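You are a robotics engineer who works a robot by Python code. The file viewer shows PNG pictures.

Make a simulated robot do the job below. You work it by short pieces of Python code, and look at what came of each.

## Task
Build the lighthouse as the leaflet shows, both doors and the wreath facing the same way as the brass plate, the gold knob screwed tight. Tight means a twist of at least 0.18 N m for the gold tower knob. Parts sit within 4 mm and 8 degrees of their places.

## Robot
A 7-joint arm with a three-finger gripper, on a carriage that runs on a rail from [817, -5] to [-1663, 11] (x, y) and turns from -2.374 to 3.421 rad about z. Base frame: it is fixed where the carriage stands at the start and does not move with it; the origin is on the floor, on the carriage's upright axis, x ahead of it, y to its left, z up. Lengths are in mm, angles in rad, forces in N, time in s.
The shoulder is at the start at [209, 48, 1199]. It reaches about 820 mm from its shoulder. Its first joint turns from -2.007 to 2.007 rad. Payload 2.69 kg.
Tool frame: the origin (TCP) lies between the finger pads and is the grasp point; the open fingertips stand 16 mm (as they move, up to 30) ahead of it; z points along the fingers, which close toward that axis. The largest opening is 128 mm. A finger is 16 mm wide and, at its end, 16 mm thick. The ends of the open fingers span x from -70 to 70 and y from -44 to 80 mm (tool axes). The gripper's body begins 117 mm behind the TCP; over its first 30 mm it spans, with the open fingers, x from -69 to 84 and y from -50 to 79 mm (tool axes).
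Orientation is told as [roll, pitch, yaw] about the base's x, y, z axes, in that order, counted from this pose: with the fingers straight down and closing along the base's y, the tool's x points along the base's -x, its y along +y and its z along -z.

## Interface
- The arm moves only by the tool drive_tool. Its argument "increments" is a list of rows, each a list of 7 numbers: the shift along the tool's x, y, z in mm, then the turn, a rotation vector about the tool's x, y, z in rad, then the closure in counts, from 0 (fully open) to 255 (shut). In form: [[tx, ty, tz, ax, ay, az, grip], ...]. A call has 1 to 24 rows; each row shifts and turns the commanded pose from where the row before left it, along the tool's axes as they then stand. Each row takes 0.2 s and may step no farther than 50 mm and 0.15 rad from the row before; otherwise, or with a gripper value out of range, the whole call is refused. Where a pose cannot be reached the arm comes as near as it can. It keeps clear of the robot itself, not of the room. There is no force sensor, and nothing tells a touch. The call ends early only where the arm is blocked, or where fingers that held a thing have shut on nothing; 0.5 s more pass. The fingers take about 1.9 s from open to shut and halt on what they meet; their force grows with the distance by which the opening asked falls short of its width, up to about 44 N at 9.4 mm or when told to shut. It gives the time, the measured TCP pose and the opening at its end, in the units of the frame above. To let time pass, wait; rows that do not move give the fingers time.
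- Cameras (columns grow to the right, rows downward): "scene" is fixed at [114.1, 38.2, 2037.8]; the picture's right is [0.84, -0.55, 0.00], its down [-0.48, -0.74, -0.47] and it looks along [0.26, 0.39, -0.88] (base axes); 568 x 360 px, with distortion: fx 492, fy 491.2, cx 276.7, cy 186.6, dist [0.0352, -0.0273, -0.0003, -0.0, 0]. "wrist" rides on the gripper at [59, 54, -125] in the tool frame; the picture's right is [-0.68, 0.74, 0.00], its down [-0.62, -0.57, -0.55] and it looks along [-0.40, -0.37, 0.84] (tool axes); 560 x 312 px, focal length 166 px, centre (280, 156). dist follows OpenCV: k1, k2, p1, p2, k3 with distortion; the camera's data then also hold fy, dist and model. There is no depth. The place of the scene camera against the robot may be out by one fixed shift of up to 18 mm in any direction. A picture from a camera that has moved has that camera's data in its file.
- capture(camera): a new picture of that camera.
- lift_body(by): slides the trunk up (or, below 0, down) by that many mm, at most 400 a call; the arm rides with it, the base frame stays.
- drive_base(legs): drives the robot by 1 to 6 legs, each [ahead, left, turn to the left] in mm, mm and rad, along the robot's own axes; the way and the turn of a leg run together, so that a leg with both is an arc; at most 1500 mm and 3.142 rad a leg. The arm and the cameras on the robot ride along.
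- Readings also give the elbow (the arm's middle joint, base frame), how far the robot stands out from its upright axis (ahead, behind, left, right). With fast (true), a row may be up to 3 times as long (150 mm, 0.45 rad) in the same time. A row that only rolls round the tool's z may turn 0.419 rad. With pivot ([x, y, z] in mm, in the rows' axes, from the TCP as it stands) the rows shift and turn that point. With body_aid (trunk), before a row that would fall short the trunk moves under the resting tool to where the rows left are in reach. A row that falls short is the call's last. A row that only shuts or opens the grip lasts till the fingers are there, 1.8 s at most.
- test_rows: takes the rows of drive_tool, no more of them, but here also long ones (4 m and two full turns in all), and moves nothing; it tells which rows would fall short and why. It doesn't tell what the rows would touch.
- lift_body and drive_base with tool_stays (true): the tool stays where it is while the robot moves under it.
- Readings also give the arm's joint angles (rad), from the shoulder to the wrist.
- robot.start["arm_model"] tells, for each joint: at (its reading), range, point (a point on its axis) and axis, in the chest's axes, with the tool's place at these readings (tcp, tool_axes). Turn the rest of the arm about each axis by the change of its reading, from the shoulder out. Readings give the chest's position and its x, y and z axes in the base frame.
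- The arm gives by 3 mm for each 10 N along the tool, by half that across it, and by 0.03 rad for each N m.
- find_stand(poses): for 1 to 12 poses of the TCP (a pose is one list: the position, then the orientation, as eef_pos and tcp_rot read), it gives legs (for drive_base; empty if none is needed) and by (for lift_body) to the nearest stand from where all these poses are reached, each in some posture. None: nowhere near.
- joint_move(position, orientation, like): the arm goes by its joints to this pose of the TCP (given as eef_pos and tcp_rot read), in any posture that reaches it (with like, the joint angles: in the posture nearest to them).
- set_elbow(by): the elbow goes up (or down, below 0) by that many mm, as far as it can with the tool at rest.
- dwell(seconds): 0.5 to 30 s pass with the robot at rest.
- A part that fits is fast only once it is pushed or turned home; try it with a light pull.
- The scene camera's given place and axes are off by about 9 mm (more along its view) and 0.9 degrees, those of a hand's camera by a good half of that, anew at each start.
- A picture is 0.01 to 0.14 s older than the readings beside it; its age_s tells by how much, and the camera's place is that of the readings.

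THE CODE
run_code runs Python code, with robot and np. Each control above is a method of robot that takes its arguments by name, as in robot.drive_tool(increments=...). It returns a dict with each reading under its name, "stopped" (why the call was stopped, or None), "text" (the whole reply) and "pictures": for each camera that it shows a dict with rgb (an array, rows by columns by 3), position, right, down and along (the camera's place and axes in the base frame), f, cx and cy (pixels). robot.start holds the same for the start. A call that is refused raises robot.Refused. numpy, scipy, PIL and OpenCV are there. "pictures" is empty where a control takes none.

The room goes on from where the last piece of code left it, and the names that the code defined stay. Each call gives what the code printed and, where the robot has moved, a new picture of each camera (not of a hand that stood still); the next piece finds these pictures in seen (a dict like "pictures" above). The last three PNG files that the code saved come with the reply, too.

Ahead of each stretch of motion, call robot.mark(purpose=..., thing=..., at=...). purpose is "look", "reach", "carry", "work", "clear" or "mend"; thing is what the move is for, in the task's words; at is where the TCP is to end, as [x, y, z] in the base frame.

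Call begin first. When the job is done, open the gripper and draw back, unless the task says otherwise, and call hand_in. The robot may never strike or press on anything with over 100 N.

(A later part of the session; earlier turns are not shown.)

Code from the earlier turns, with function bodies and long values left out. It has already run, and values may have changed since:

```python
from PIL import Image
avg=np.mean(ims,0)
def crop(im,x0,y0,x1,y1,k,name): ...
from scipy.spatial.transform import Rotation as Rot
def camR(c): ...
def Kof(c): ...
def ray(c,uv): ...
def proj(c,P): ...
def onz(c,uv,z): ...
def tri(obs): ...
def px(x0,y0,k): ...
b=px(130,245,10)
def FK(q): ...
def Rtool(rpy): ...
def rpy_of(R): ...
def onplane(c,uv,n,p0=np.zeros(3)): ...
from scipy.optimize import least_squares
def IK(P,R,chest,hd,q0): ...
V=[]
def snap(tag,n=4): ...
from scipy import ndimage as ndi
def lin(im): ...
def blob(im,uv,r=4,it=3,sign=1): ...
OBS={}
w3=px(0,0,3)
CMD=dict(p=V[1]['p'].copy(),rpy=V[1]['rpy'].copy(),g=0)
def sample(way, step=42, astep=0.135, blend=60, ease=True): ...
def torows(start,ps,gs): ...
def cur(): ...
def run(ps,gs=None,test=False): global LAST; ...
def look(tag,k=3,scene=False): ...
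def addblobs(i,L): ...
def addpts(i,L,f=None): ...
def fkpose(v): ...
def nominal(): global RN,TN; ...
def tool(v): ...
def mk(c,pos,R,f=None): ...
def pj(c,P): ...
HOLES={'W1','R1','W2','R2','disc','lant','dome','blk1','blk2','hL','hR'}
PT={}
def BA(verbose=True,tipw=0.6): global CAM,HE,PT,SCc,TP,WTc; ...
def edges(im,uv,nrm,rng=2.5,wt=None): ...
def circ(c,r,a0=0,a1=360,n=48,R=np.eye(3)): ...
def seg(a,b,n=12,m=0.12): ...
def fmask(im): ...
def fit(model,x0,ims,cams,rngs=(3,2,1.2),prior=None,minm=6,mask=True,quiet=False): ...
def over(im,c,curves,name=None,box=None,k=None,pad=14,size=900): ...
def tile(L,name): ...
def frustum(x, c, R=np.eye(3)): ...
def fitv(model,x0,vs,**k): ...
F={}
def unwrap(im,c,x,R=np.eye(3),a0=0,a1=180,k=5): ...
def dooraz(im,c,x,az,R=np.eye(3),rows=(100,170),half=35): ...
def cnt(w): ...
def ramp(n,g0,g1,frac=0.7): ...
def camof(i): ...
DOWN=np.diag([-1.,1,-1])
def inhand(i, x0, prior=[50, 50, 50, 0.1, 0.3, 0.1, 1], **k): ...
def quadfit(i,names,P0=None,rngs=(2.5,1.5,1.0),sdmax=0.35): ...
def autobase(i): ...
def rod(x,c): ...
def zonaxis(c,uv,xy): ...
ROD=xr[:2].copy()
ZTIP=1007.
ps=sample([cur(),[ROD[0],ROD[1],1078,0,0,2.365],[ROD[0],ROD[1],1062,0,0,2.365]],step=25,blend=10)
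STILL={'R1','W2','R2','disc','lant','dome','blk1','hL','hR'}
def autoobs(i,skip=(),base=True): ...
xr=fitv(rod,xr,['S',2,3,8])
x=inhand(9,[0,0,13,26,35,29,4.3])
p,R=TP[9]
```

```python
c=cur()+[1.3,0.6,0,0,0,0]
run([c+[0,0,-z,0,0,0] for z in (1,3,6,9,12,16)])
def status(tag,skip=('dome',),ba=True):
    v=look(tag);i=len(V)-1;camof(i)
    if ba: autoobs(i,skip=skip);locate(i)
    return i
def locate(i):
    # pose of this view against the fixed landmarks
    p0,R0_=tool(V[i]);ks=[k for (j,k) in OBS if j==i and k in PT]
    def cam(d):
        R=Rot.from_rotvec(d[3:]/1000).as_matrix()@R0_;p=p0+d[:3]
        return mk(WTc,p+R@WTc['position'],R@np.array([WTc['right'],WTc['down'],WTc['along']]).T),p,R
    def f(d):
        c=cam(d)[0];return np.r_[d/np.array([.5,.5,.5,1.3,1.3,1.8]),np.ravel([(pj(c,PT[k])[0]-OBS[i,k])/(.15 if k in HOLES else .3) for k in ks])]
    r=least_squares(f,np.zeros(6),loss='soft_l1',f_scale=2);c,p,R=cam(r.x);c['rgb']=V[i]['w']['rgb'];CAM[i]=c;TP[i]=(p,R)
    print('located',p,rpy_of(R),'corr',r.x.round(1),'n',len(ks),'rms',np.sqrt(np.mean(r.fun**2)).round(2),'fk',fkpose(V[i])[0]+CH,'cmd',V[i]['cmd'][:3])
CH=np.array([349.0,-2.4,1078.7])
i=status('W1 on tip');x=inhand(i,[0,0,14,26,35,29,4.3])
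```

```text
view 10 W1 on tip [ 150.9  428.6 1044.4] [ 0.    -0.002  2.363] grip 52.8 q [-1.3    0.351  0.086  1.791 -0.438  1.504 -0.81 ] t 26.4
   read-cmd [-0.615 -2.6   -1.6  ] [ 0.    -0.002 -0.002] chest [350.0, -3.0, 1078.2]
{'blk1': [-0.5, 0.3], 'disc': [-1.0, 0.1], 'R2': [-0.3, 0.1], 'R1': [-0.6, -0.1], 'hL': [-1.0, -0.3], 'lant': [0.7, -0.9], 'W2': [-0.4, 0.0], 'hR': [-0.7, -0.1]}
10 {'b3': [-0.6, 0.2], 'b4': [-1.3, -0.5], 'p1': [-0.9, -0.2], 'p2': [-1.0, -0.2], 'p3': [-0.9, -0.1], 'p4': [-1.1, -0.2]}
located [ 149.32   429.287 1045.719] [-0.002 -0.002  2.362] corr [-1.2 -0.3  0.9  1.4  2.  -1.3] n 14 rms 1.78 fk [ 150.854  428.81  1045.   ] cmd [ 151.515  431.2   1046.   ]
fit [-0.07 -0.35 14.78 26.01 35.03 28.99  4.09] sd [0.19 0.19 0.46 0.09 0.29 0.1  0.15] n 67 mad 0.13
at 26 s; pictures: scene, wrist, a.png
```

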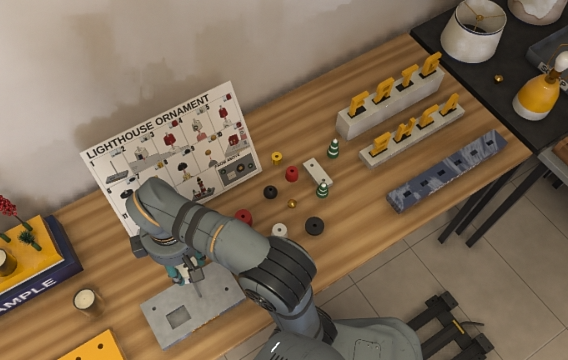

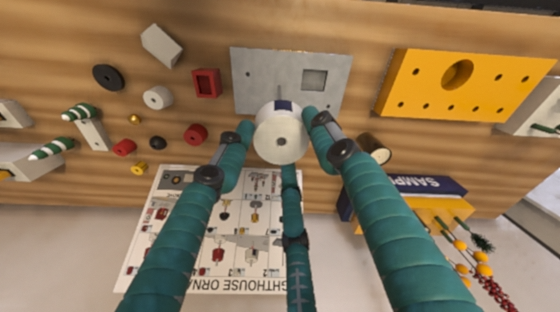

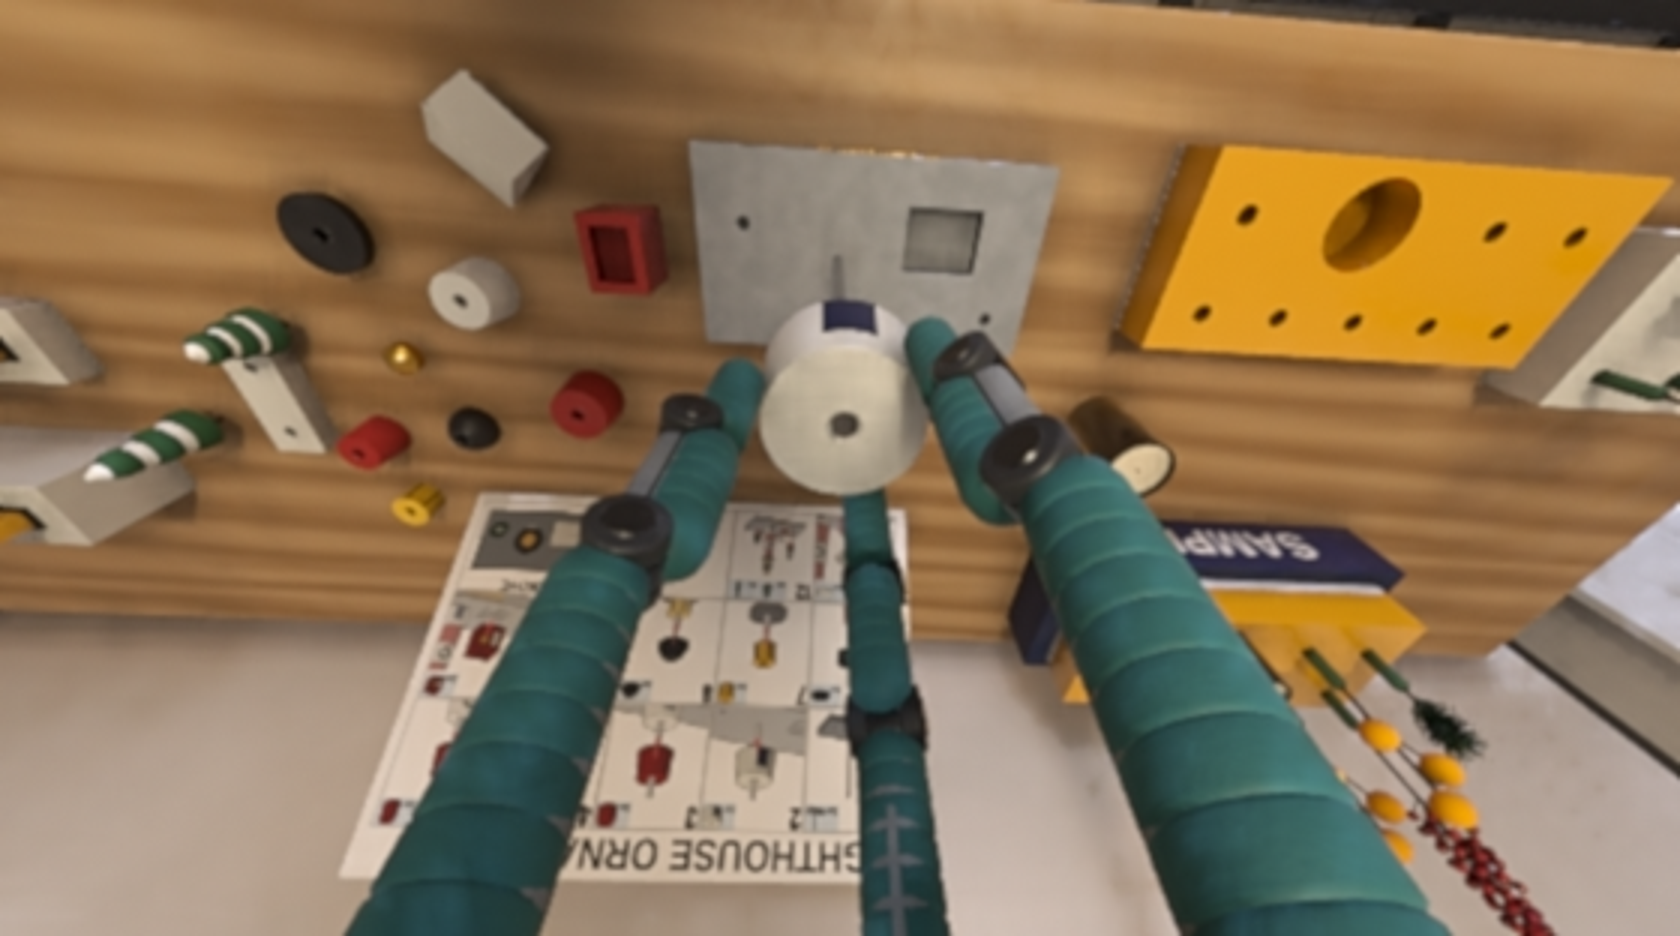

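```python
robot.mark(purpose='carry',thing='white tower section with the door',at=[151,430,896])
c=cur();t=c.copy();t[2]=925
run(sample([c,t],step=14))
i=status('W1 down',skip=('dome','lant'));x=inhand(i,[0,0,14,26,35,29,4.3])
rod.z=(-76,10);xt=fit(rod,[0,0,3.6],[V[i]['w']['rgb']],[WTc],prior=[1,1,.2],mask=False)
_=over(V[i]['w']['rgb'],WTc,[u[::3] for u in rod(xt,WTc)]+[circ([xt[0],xt[1],-82],2.6,n=10)],'b.png',size=1000,pad=25)
```

```text
view 11 W1 down [151.9 428.9 923.8] [ 0.    -0.004  2.363] grip 52.8 q [-1.339  0.412  0.258  2.115 -0.234  0.894 -0.63 ] t 29.1
   read-cmd [ 0.385 -2.3   -1.2  ] [ 0.    -0.004 -0.002] chest [350.0, -3.1, 1078.2]
{'blk1': [-0.0, -0.3], 'disc': [0.4, -0.3], 'R2': [-0.1, -0.7], 'hL': [-0.8, -1.0], 'R1': [0.3, -1.0], 'W2': [-0.1, -0.3], 'hR': [-0.4, -0.7]}
11 {'b3': [0.0, -0.3], 'b4': [-1.6, -0.6], 'p1': [-1.1, -0.9], 'p2': [-0.9, -1.4], 'p3': [-0.8, -0.8], 'p4': [-1.2, -0.9]}
located [150.577 430.041 925.306] [ 0.001 -0.004  2.362] corr [-0.6  0.6  2.1 -0.3  2.2 -0.7] n 13 rms 1.24 fk [151.043 429.403 924.249] cmd [151.515 431.2   925.   ]
fit [ 0.22 -0.08 13.33 25.5  35.04 29.01  5.64] sd [0.26 0.23 0.68 0.16 0.31 0.1  0.11] n 63 mad 0.11
fit [-0.06  0.26  3.93] sd [0.79 0.68 0.06] n 68 mad 0.17
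b.png [250, 118, 317, 275] 6
at 29 s; pictures: scene, wrist, a.png, b.png
```

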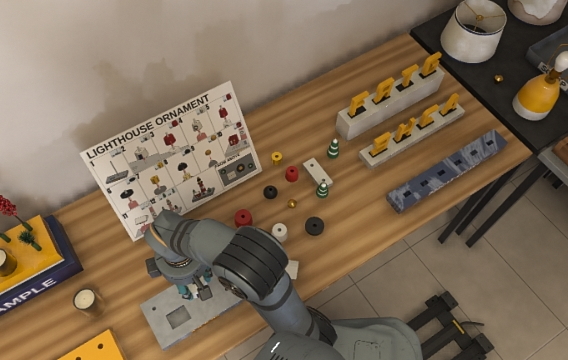

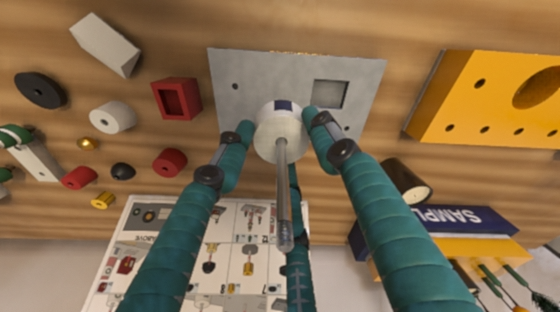

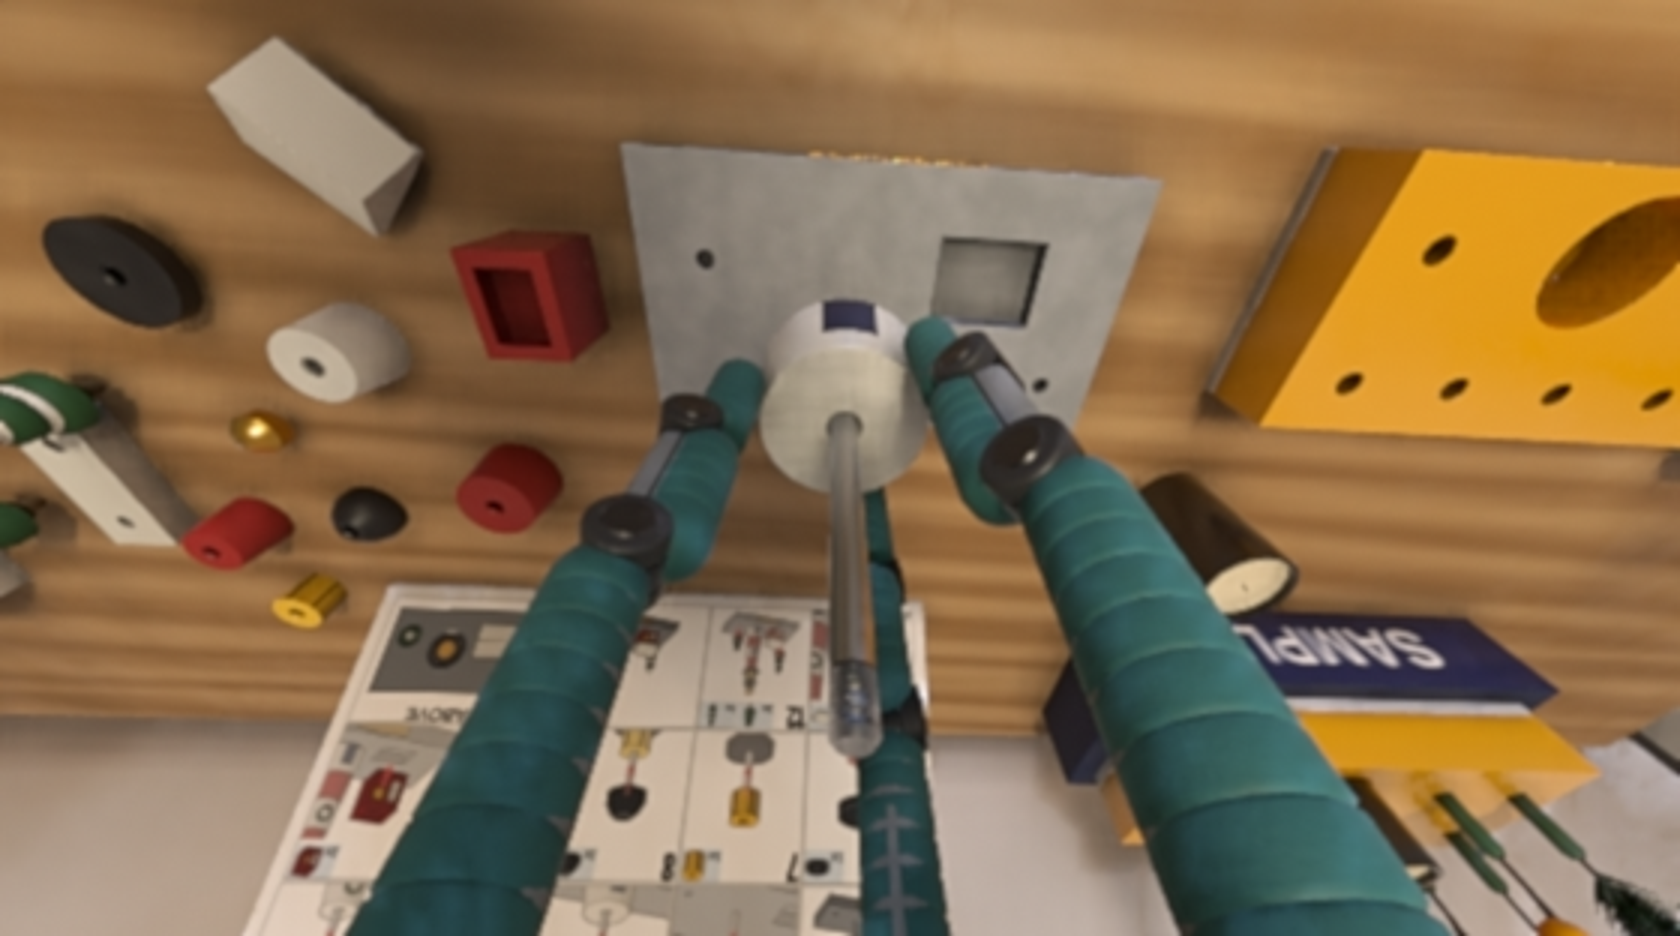

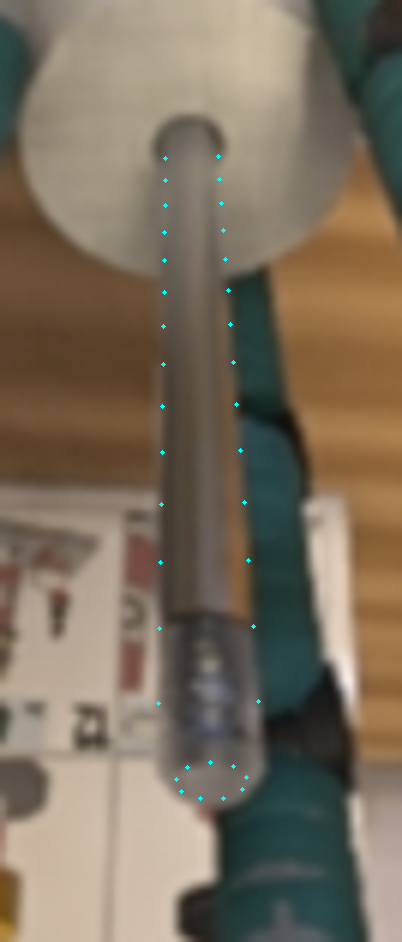

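```python
c=cur();t=c.copy();t[2]=895
ps=list(sample([c,t],step=10));n=len(ps)
run(ps+[t,t,t,t],[CMD['g']]*(n+2)+[cnt(58),cnt(74)])
i=status('W1 released',skip=('dome','lant'))
xw=fitv(frustum,[150.8,429.6,825,26,35,29,4.6],[i],prior=[50,50,50,.1,.3,.1,1]);print('door',dooraz(CAM[i]['rgb'],CAM[i],xw,270,half=30))
_=over(CAM[i]['rgb'],CAM[i],frustum(xw,CAM[i]),'b.png',pad=30)
```

```text
view 12 W1 released [151.7 430.2 894.2] [ 0.    -0.004  2.363] grip 74.0 q [-1.346  0.421  0.332  2.161 -0.195  0.754 -0.592] t 31.3
   read-cmd [ 0.185 -1.    -0.8  ] [ 0.    -0.004 -0.002] chest [350.0, -3.1, 1078.2]
{'blk1': [-1.3, 0.8], 'R2': [-1.2, 0.3], 'R1': [-0.8, 0.2]}
12 {'b1': [-1.6, -0.1], 'b2': [-1.0, 0.0], 'b3': [-1.4, 0.6], 'b4': [-1.9, -0.2], 'p3': [-1.5, -0.1], 'p4': [-1.8, -0.1]}
located [150.708 430.655 895.103] [ 0.001 -0.003  2.364] corr [-1.4 -0.2  0.4 -0.4  2.9 -0.7] n 9 rms 0.97 fk [150.74  429.5   894.198] cmd [151.515 431.2   895.   ]
fit [150.96 430.25 825.48  26.03  34.99  28.97   5.64] sd [0.08 0.26 0.68 0.1  0.29 0.1  0.15] n 89 mad 0.1
door 266.2353001521703
b.png [228, 56, 331, 168] 8
at 31 s; pictures: scene, wrist, a.png, b.png
```

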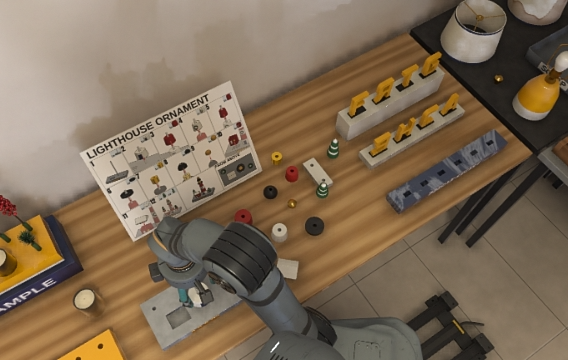

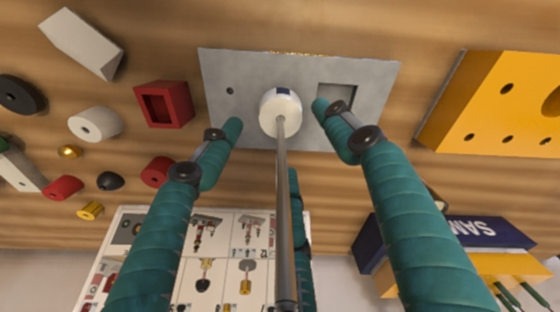

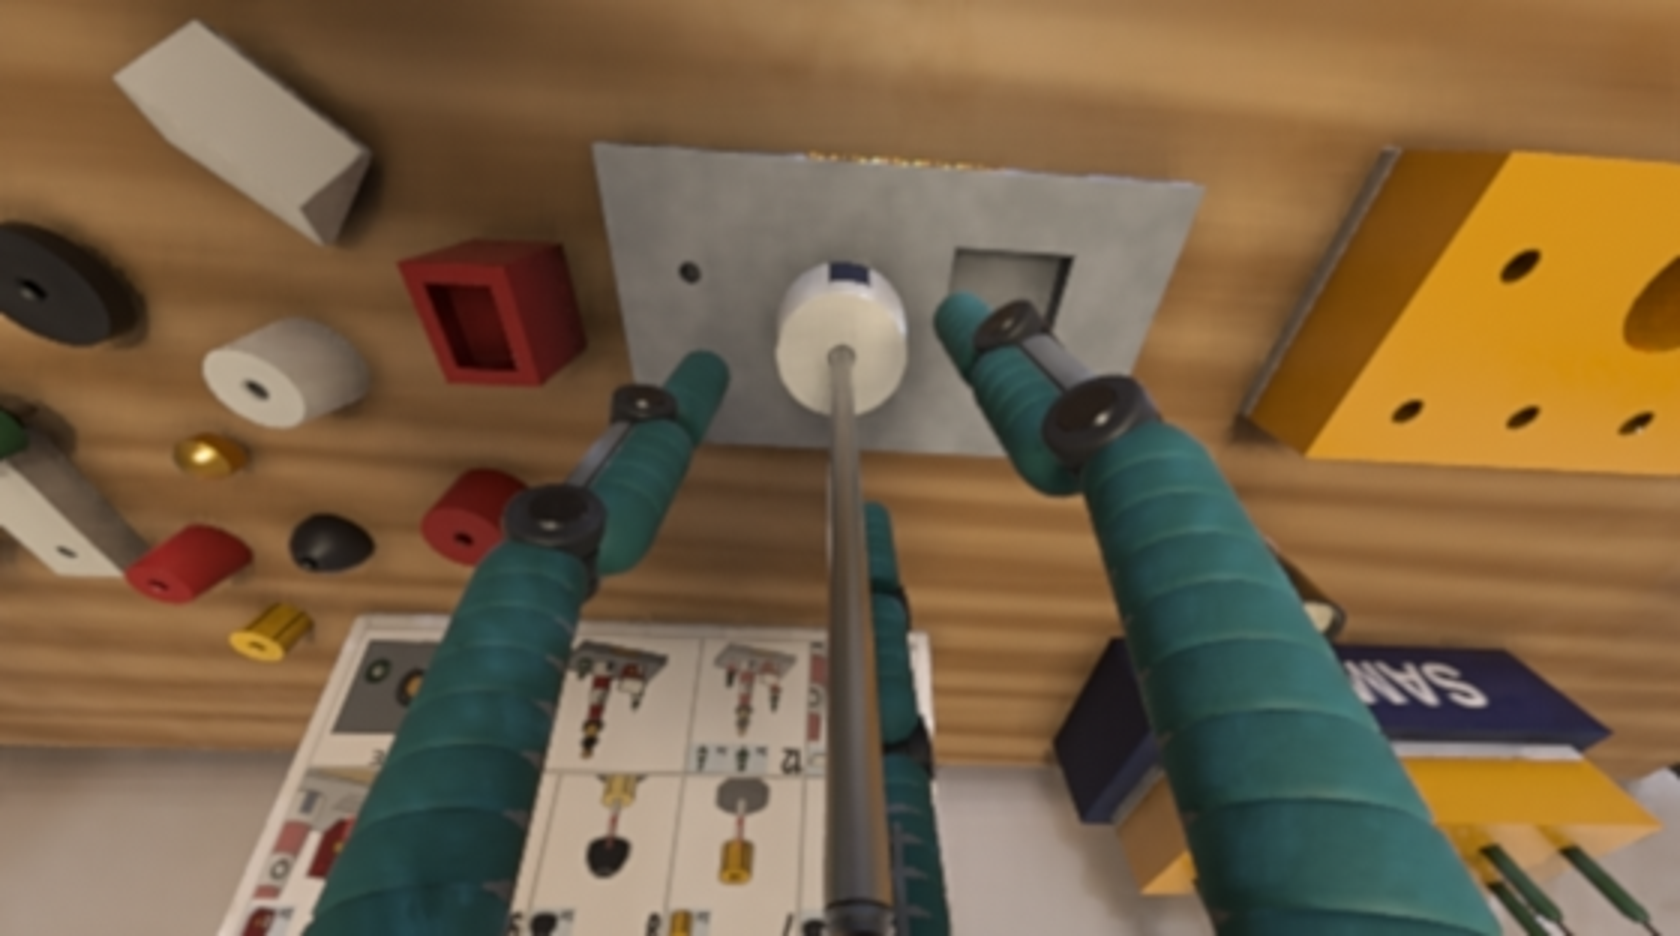

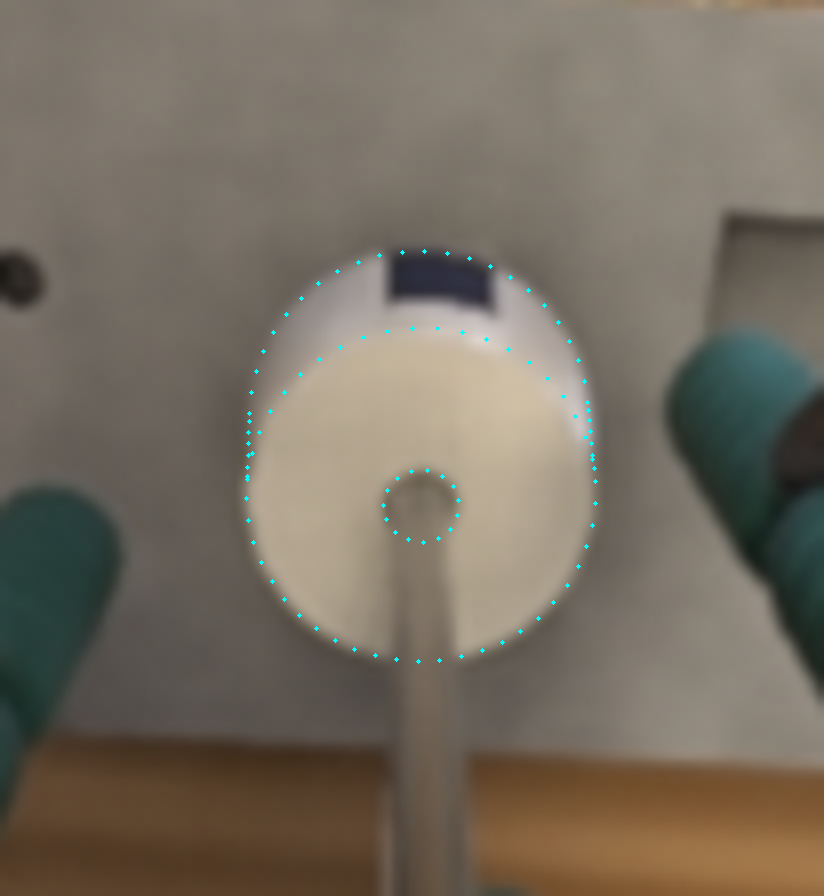

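```python
a_=np.clip(V[12]['w']['rgb'][200:312,105:315],0,255).astype(np.uint8)[::-1,::-1]
Image.fromarray(a_).resize((210*8,112*8),Image.BICUBIC).save('c.png')
robot.mark(purpose='clear',thing='white tower section with the door',at=[151,430,1050])
c=cur();RX=c[:2].copy();YAW=2.365
def leave_to(P,yaw,w,thing,z=850,via=()):
    c=cur();d=np.array(P[:2])-c[:2];u=d/np.linalg.norm(d)
    way=[c,[c[0],c[1],1078,0,0,c[5]+0.15*(yaw-c[5])],[*(c[:2]+u*130),1072,0,0,c[5]+0.45*(yaw-c[5])],*via,[P[0],P[1],z+70,0,0,yaw],[P[0],P[1],z,0,0,yaw]]
    ps=sample(way,step=40,astep=0.147,blend=[30,55]+[50]*len(via)+[40]);print(len(ps))
    robot.mark(purpose='reach',thing=thing,at=[float(P[0]),float(P[1]),float(z)])
    return run(ps,ramp(len(ps),CMD['g'],cnt(w),0.5))
print(PT['R1'])
leave_to(PT['R1'],YAW,74,'big red tower section')
i=status('over R1',skip=('dome','lant','hL','p1','p2','p3','p4','R1'))
xw=fitv(frustum,[*PT['R1'],23,35,26,4.5],[i],prior=[50,50,50,.1,.3,.1,1])
```

```text
[358.573 557.941 800.163]
16
view 13 over R1 [357.1 555.2 848.3] [ 0.    -0.002  2.363] grip 74.0 q [-0.93   0.503  0.62   1.876 -0.194  0.75  -1.089] t 35.0
   read-cmd [-1.473 -2.741 -1.7  ] [ 0.    -0.002 -0.002] chest [349.9, -3.2, 1078.3]
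{'blk1': [-1.0, 0.7], 'R2': [-0.3, 0.4], 'W2': [0.2, -0.3]}
13 {'b2': [0.3, -0.9]}
located [355.388 555.974 846.478] [ 0.002 -0.002  2.364] corr [ 0.6  0.3 -0.3 -0.4  4.  -1.1] n 4 rms 1.15 fk [354.987 555.878 846.97 ] cmd [358.573 557.941 850.   ]
fit [358.84 559.93 795.25  23.    35.11  25.98   4.54] sd [0.07 0.28 0.64 0.08 0.33 0.09 0.14] n 98 mad 0.1
at 35 s; pictures: scene, wrist, c.png, a.png
```

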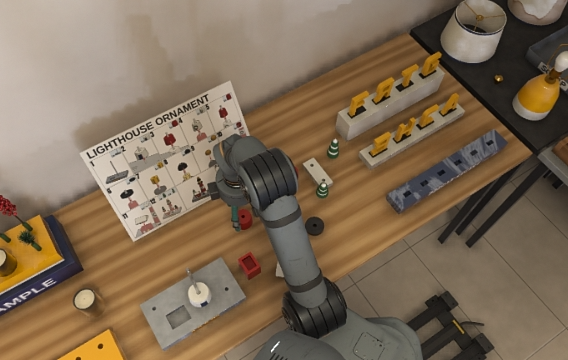

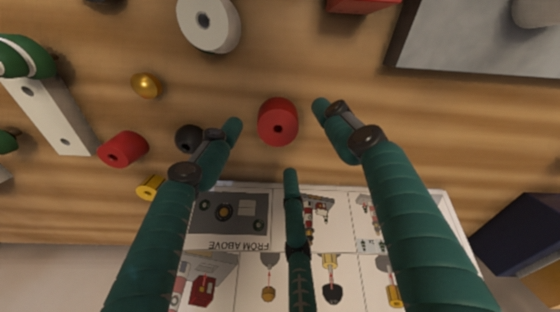

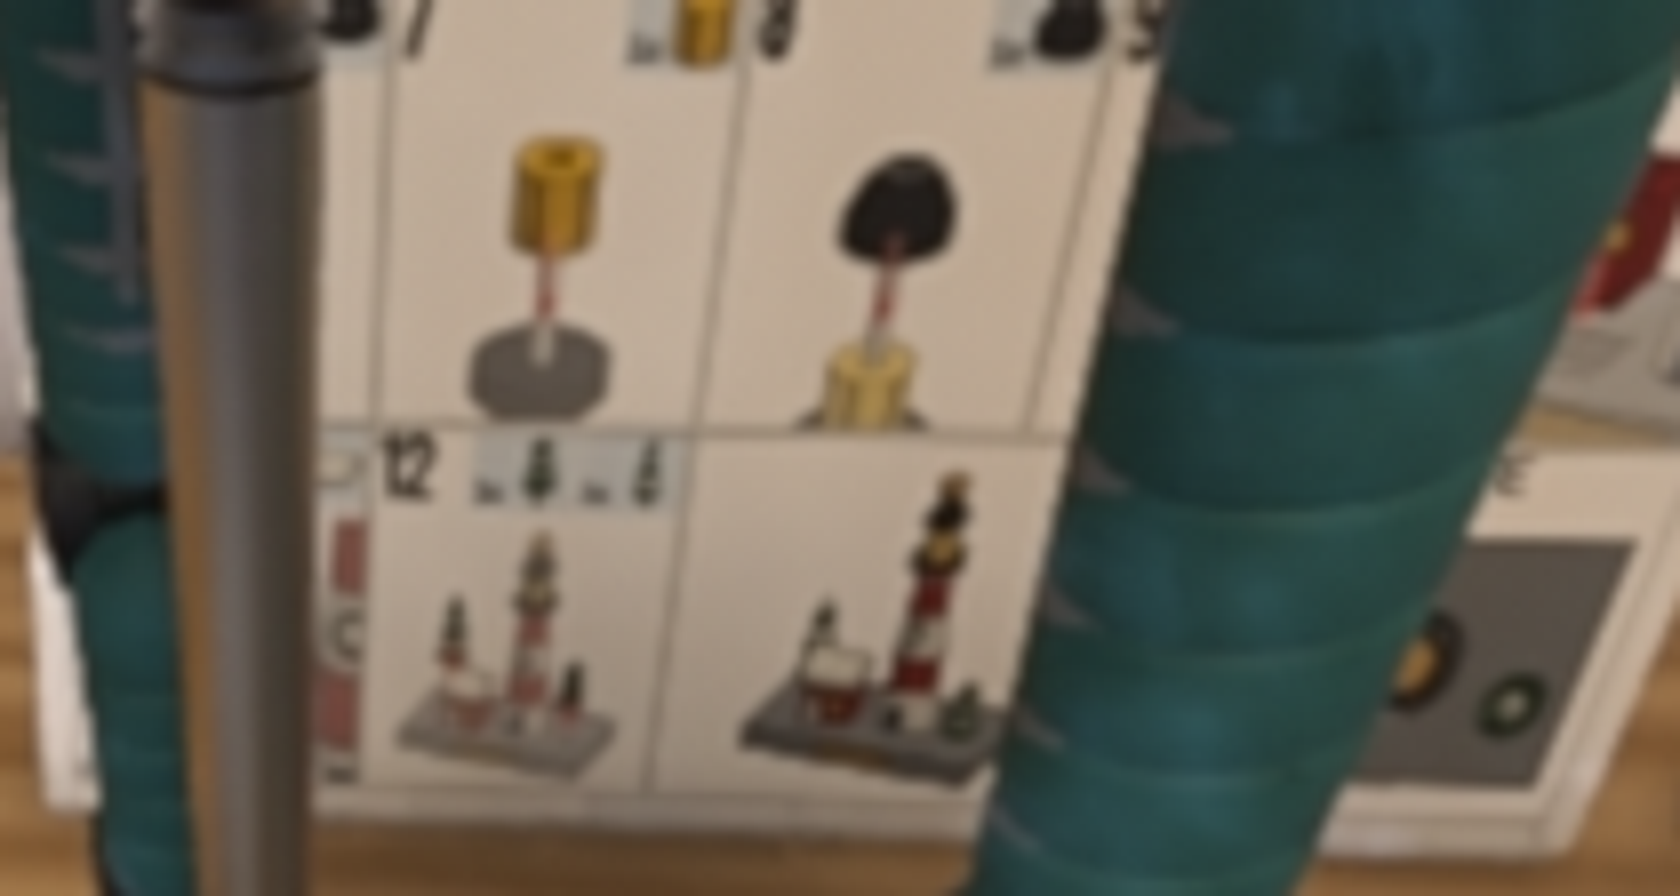

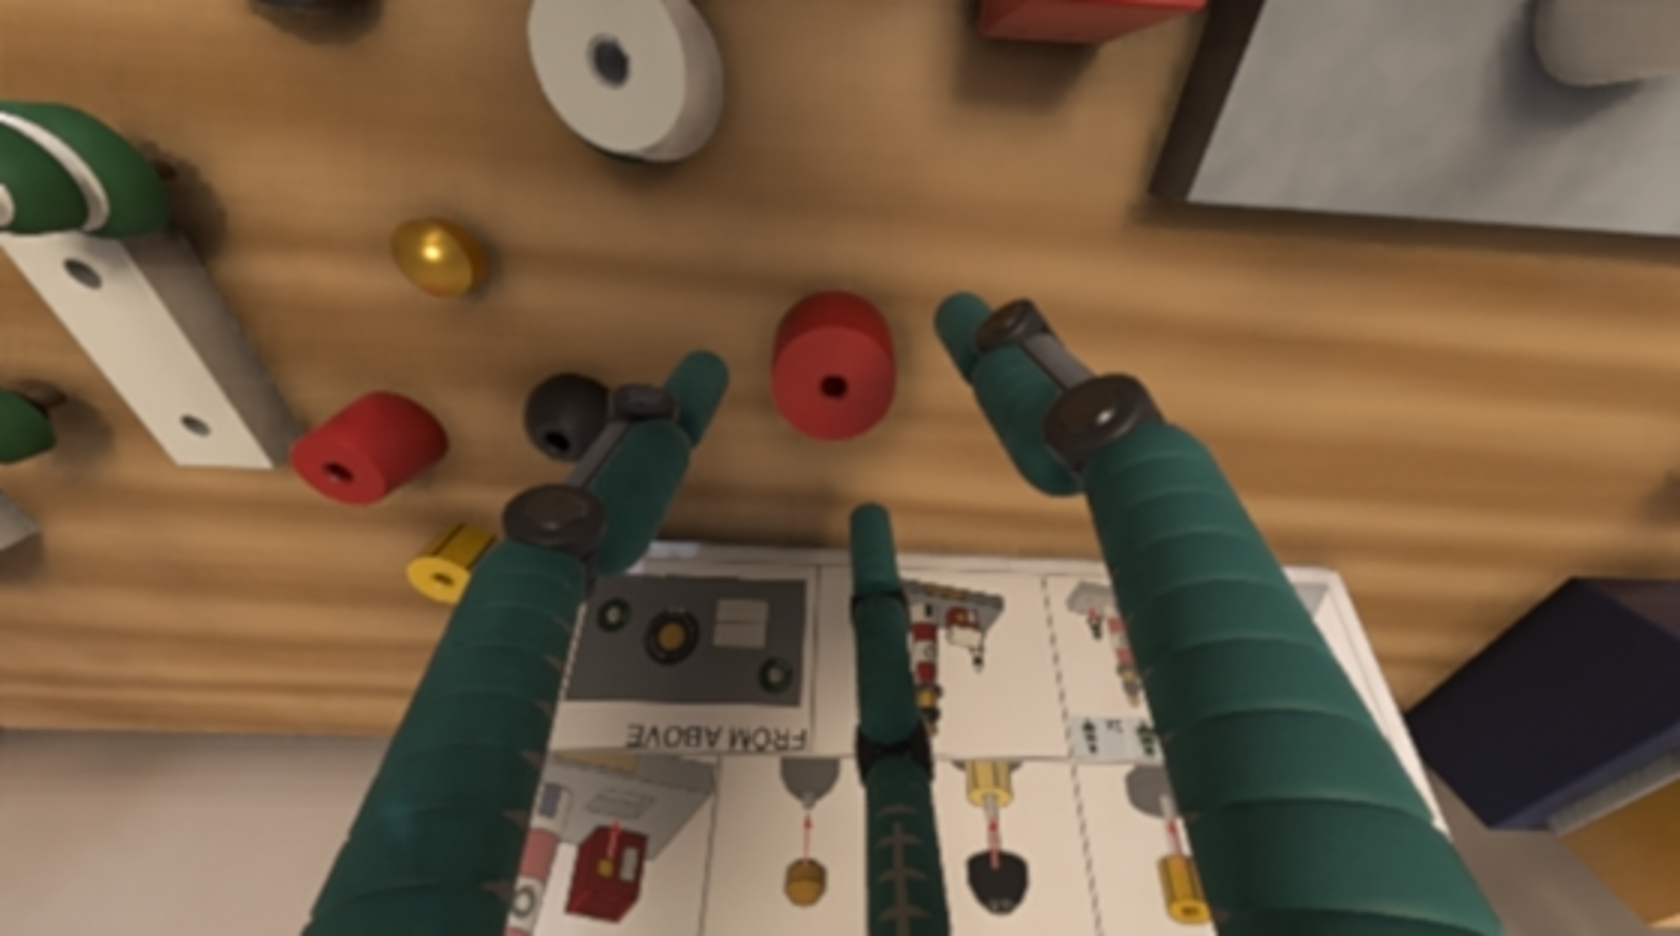

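```python
def sync(i,wl=0.4):
    v=V[i];pf,Rf=fkpose(v)
    p=wl*TP[i][0]+(1-wl)*(0.7*(pf+CH)+0.3*v['p'])
    R=Rot.from_matrix([TP[i][1],Rf,v['R'],tool(v)[1]]).mean().as_matrix();e=rpy_of(R);e[2]=CMD['rpy'][2]+(e[2]-CMD['rpy'][2]+np.pi)%(2*np.pi)-np.pi
    print('sync',p-CMD['p'],e-CMD['rpy']);CMD['p']=p;CMD['rpy']=e
sync(13)
def grab(P,z,yaw,w_near,w_grip,step=10):
    c=cur();t=np.array([P[0],P[1],z,0,0,yaw]);m=t.copy();m[2]=c[2]-0.4*(c[2]-z)
    ps=list(sample([c,m,t],step=step,blend=8));n=len(ps)
    return run(ps+[t,t],[CMD['g']]*n+[cnt(w_near),cnt(w_grip)])
robot.mark(purpose='reach',thing='big red tower section',at=[359,558.5,815])
grab([358.9,558.5],815,YAW,56,41)
STILL.discard('R1')
i=status('R1 gripped',ba=False);x=inhand(i,[0,0,17,23,35,26,4.5])
_=over(V[i]['w']['rgb'],WTc,frustum(x,WTc,DOWN),'a.png',pad=40)
```

```text
sync [-3.045 -2.147 -2.987] [ 0.    -0.001 -0.001]
view 14 R1 gripped [360.3 559.2 817.1] [ 0.    -0.002  2.363] grip 46.8 q [-0.925  0.51   0.702  1.876 -0.168  0.654 -1.073] t 37.5
   read-cmd [1.4 0.7 2.1] [ 0.    -0.002 -0.002] chest [350.0, -3.1, 1078.2]
fit [-1.26 -1.35 21.94 22.97 36.32 26.01  4.53] sd [0.27 0.26 0.68 0.1  0.82 0.09 0.12] n 81 mad 0.12
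a.png [217, 61, 344, 199] 6
at 38 s; pictures: scene, wrist, a.png
```

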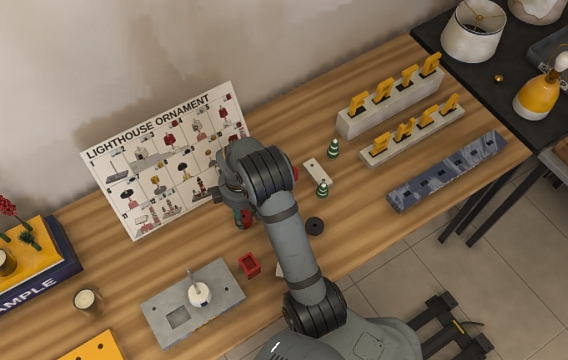

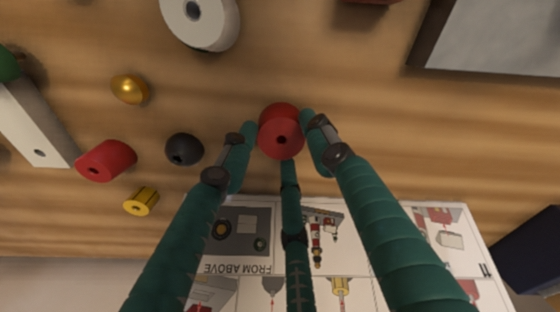

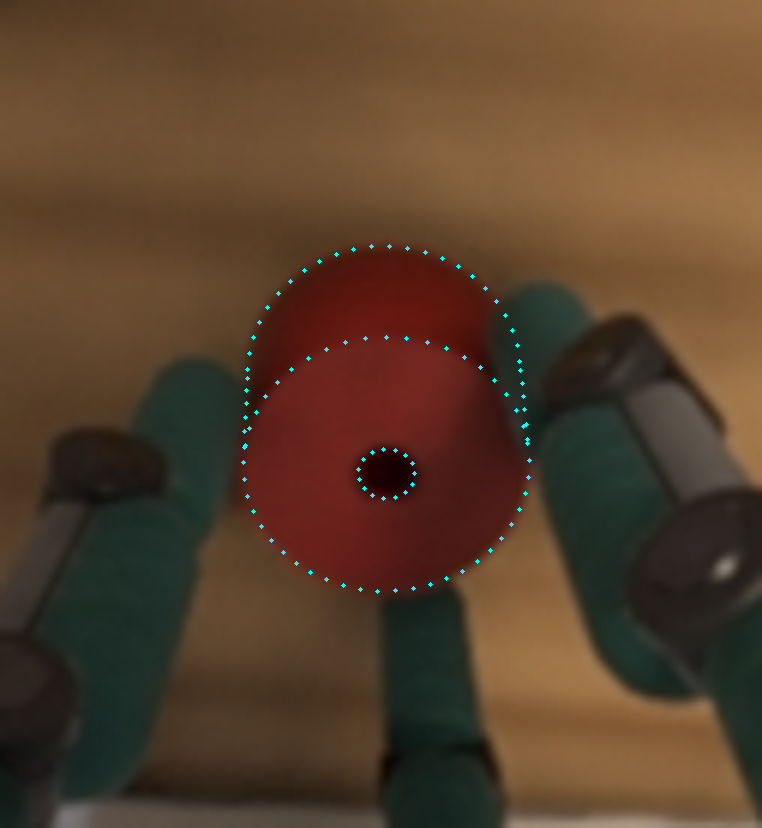

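```python
CMD['p']=CMD['p']+[1.6,0.7,2.0]
ROD=np.array([150.6,429.9])
def to_rod(zb,thing,yaw=None,zend=None,off=(0,0)):
    # zb: part's underside ahead of the TCP
    c=cur();yaw=c[5] if yaw is None else yaw;z=ZTIP+zb+6;R_=ROD+off
    d=c[:2]-R_;u=d/np.linalg.norm(d);dy=yaw-c[5]
    way=[c,[c[0],c[1],c[2]+90,0,0,c[5]+0.08*dy],[*(R_+u*125),z+32,0,0,c[5]+0.75*dy],[*R_,z+28,0,0,yaw],[*R_,z,0,0,yaw]]
    ps=list(sample(way,step=36,astep=0.147,blend=[45,60,14]))
    ps.insert(-1,0.25*ps[-2]+0.75*ps[-1]);print(len(ps))
    robot.mark(purpose='carry',thing=thing,at=[*map(float,ROD),float(zend or z)])
    return run(ps)
to_rod(53.3,'big red tower section',zend=895)
i=status('R1 over rod',skip=('dome','lant'));x=inhand(i,[0,0,18,22.5,35,25.5,4.5])
```

```text
16
view 15 R1 over rod [ 151.   429.7 1066.6] [ 0.    -0.002  2.363] grip 46.8 q [-1.276  0.318  0.075  1.71  -0.483  1.62  -0.846] t 41.1
   read-cmd [ 0.4 -0.2  0.3] [ 0.    -0.002 -0.002] chest [349.8, -1.8, 1079.6]
{'blk1': [-1.0, 0.2], 'disc': [-1.3, 0.1], 'R2': [-0.8, 0.1], 'hL': [-0.8, -0.2], 'W2': [-1.1, 0.2], 'hR': [-0.6, 0.0]}
15 {'b3': [-0.8, -0.2], 'b4': [-0.9, 0.1], 'p1': [-0.6, 0.3], 'p2': [-1.0, -0.3], 'p3': [-0.6, -0.0], 'p4': [-0.7, -0.1]}
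located [ 150.334  431.129 1067.193] [ 0.002 -0.     2.362] corr [-0.8 -0.1 -0.1  0.4  2.9 -0.2] n 12 rms 0.75 fk [ 150.968  430.041 1067.181] cmd [ 150.6  429.9 1066.3]
fit [-0.06 -0.26 18.78 22.52 34.89 25.5   4.65] sd [0.22 0.19 0.54 0.09 0.34 0.09 0.12] n 75 mad 0.11
at 41 s; pictures: scene, wrist, a.png
```

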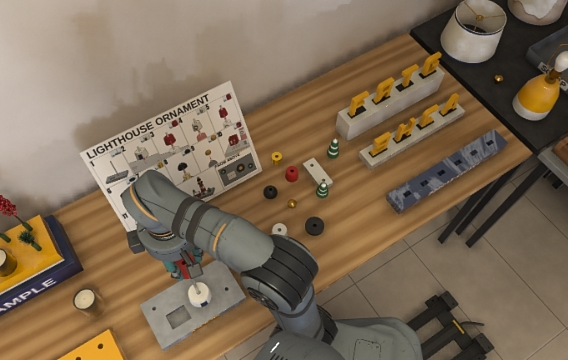

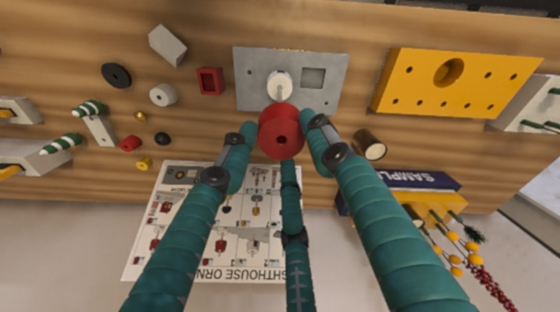

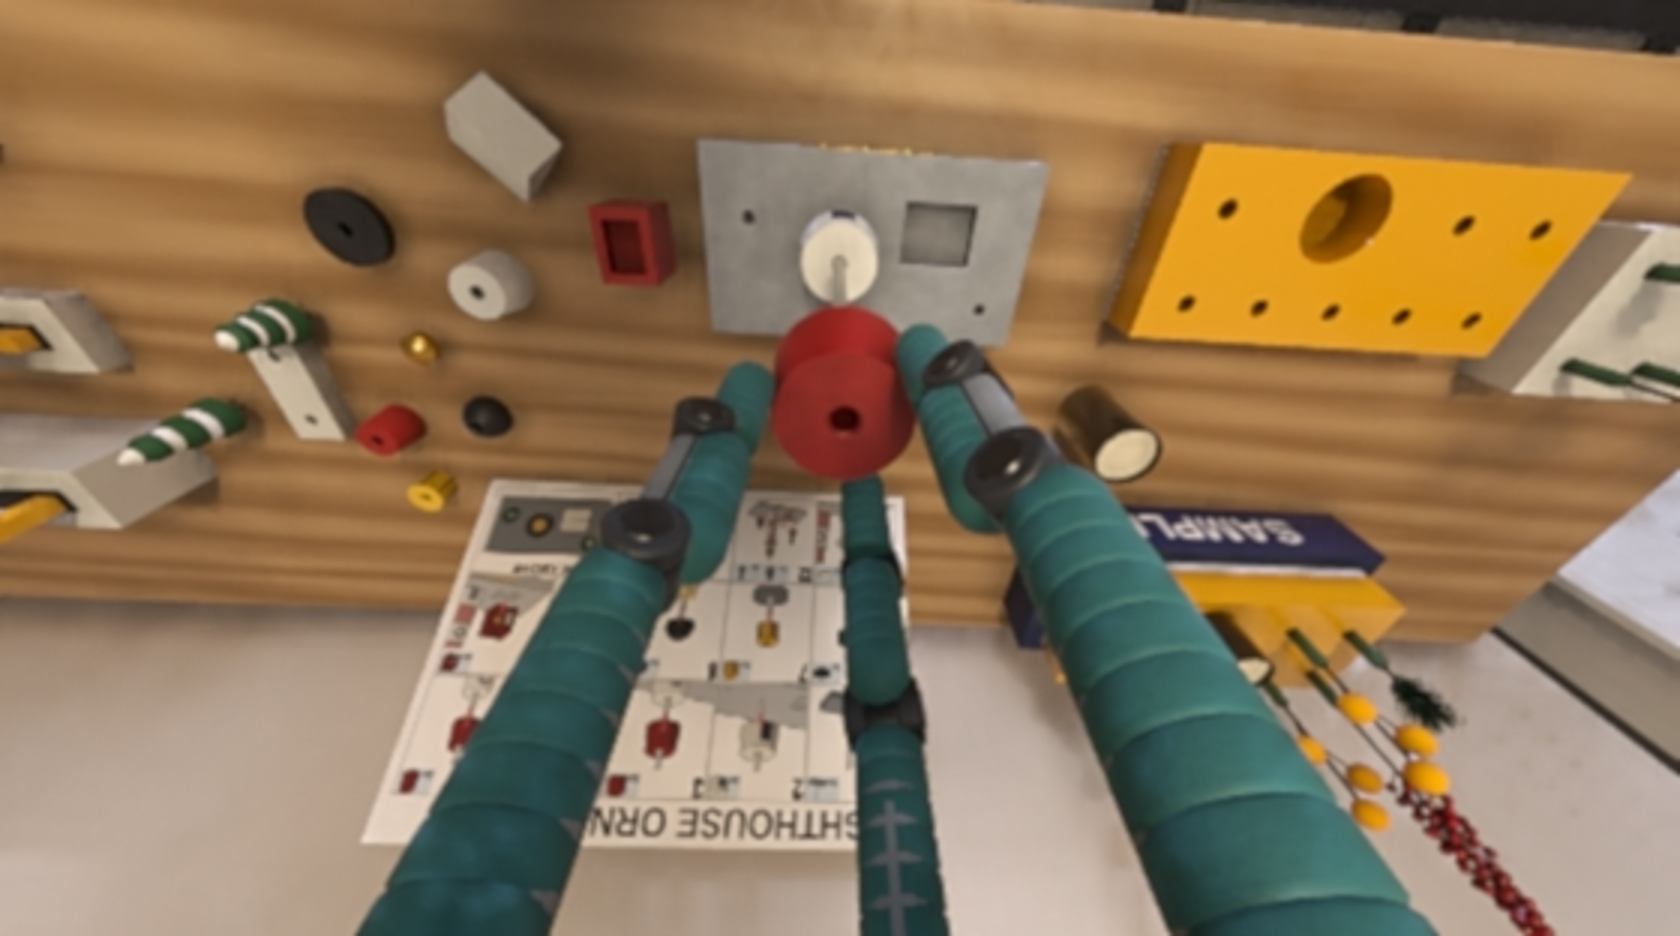

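```python
def thread(corr,x0,zrel,wopen,skip=('dome','lant'),step=15):
    i0=len(V)-1;c=cur()+[*corr,0,0,0,0]
    if not run([c+[0,0,-z,0,0,0] for z in (1.5,4,8,12,16)]): return False
    i=status('on tip',skip=skip);x=inhand(i,x0)
    dz=fkpose(V[i])[0][2]-fkpose(V[i0])[0][2];du=np.linalg.norm(pj(WTc,x[:3])-pj(WTc,np.array(x0[:3])))
    print('dz',dz,'slip px',du)
    if abs(dz+16)>2 or du>0.5: print('NOT ON');return False
    c=cur();t=c.copy();t[2]=zrel
    ps=list(sample([c,t],step=step));n=len(ps);g=V[i]['g']
    return run(ps+[t,t,t,t],[CMD['g']]*(n+2)+[cnt(g+5),cnt(wopen)])
ok=thread([0.1,-0.8],x,894.5,68)
if ok:
    i=status('R1 released',skip=('dome','lant'))
    xw=fitv(frustum,[150.8,430,860,22.5,35,25.5,5],[i],prior=[50,50,50,.1,.3,.1,1]);print('door',dooraz(CAM[i]['rgb'],CAM[i],[150.96,430.25,825.3,26,35,29],267,half=30))
    _=over(CAM[i]['rgb'],CAM[i],frustum(xw,CAM[i]),'a.png',pad=30)
```

```text
view 16 on tip [ 150.6  429.6 1052.5] [-0.001  0.002  2.365] grip 46.8 q [-1.285  0.325  0.086  1.765 -0.454  1.541 -0.813] t 42.4
   read-cmd [-0.1  0.5  2.2] [-0.001  0.002  0.   ] chest [350.1, -2.1, 1079.6]
{'blk1': [-0.6, 0.3], 'disc': [-0.8, 0.4], 'R2': [-0.6, 0.0], 'hL': [-1.1, -0.2], 'W2': [-1.0, 0.2], 'hR': [-1.2, -0.0]}
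16 {'b3': [-1.1, 0.1], 'b4': [-1.4, -0.6], 'p1': [-1.1, 0.0], 'p2': [-1.2, -0.3], 'p3': [-1.2, -0.1], 'p4': [-1.2, -0.1]}
located [ 149.779  429.999 1052.677] [0.001 0.001 2.362] corr [-2.1 -0.   0.5  0.   0.9 -1.9] n 12 rms 0.93 fk [ 150.001  429.347 1051.067] cmd [ 150.7  429.1 1050.3]
fit [-0.05 -0.26 18.88 22.56 34.8  25.48  4.63] sd [0.23 0.2  0.57 0.1  0.32 0.1  0.12] n 75 mad 0.1
dz -16.11441071351453 slip px 0.05061574897680222
view 17 R1 released [153.4 429.4 895. ] [-0.001 -0.002  2.364] grip 67.9 q [-1.328  0.401  0.323  2.175 -0.192  0.747 -0.59 ] t 46.3
   read-cmd [2.7 0.3 0.5] [-0.001 -0.002 -0.001] chest [349.9, -1.8, 1079.6]
{}
17 {'b1': [-0.3, 0.5], 'b2': [0.8, 0.9], 'b3': [1.5, 2.8], 'b4': [-0.8, 0.9], 'p3': [-0.0, 1.3], 'p4': [-0.4, 1.2]}
located [152.319 429.606 895.438] [-0.001 -0.002  2.362] corr [ 0.5 -1.7  0.9 -0.8 -0.2 -2.7] n 6 rms 1.24 fk [153.112 428.568 894.486] cmd [150.7 429.1 894.5]
fit [151.27 429.65 860.84  22.51  35.04  25.48   5.56] sd [0.07 0.26 0.59 0.09 0.29 0.1  0.17] n 81 mad 0.1
door 264.88628589055406
a.png [229, 67, 333, 180] 7
at 46 s; pictures: scene, wrist, a.png
```

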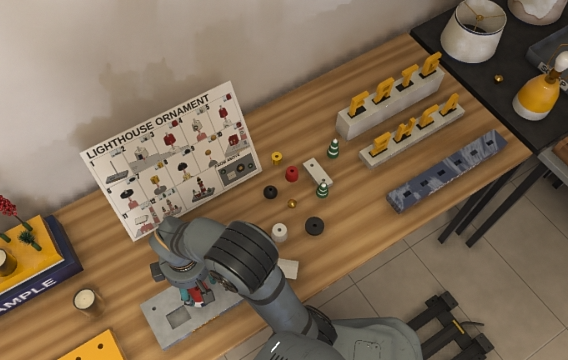

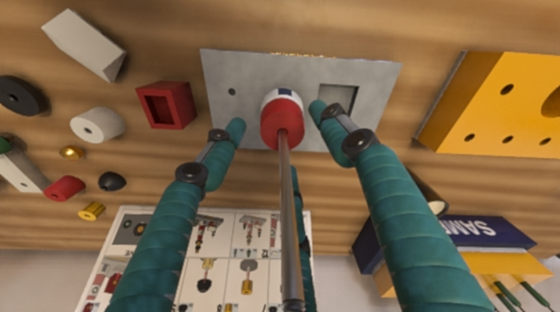

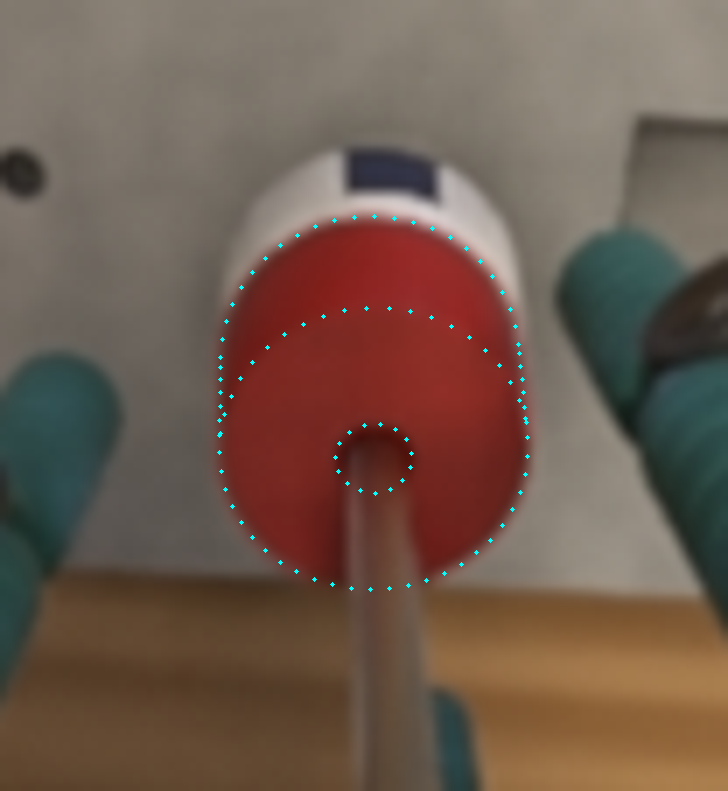

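```python
def shift(a,b,uv,r=7):
    u,v=int(round(uv[0])),int(round(uv[1]));A=a[v-r:v+r+1,u-r:u+r+1].mean(2);Y,X=np.mgrid[v-r:v+r+1,u-r:u+r+1];g=b.mean(2)
    def f(d): return (ndi.map_coordinates(g,[Y+d[1],X+d[0]],order=3)*d[2]+d[3]+d[4]*(X-u)+d[5]*(Y-v)-A).ravel()
    return least_squares(f,[0,0,1,0,0,0]).x[:2]
def basemoved(i):
    print({k:(onz(SCc,OBS['S',k]+shift(avg,V[i]['sc'],OBS['S',k],6),790)-onz(SCc,OBS['S',k],790))[:2].round(2).tolist() for k in ('b1','b4','p4')})
for i in (12,13,15,17): basemoved(i)
def door(i):
    c=CAM[i]
    xw=fitv(lambda x,c:[circ([x[0],x[1],790.3],29,270-75,270-20,20),circ([x[0],x[1],790.3],29,270+15,270+75,20)],[150.9,430.1],[i],minm=4)
    print(i,'door',dooraz(c['rgb'],c,[*xw,825.3,25.7,35,29],266,half=30));return xw
door(12);xw=door(17)
print('base dir',np.degrees(np.arctan2(*(PT['b2']-PT['b1']+PT['b3']-PT['b4'])[1::-1])))
tile([over(CAM[i]['rgb'],CAM[i],[circ([*xw,790.3],29,180,360,19)],box=[250,75,312,125],k=13) for i in (12,17)],'a.png')
```

```text
{'b1': [-0.13, -0.24], 'b4': [0.03, 0.06], 'p4': [0.02, 0.01]}
{'b1': [-0.0, -0.01], 'b4': [0.04, 0.07], 'p4': [0.02, 0.03]}
{'b1': [-0.11, -0.16], 'b4': [-0.0, -0.0], 'p4': [0.0, 0.0]}
{'b1': [-0.09, -0.2], 'b4': [0.0, 0.0], 'p4': [0.02, 0.02]}
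fit [150.8 430.3] sd [0.1 0.1] n 39 mad 0.1
12 door 266.5875233183809
fit [150.34 430.27] sd [0.11 0.1 ] n 39 mad 0.09
17 door 266.26064955599236
base dir -0.464734682402373
at 46 s; pictures: a.png
```

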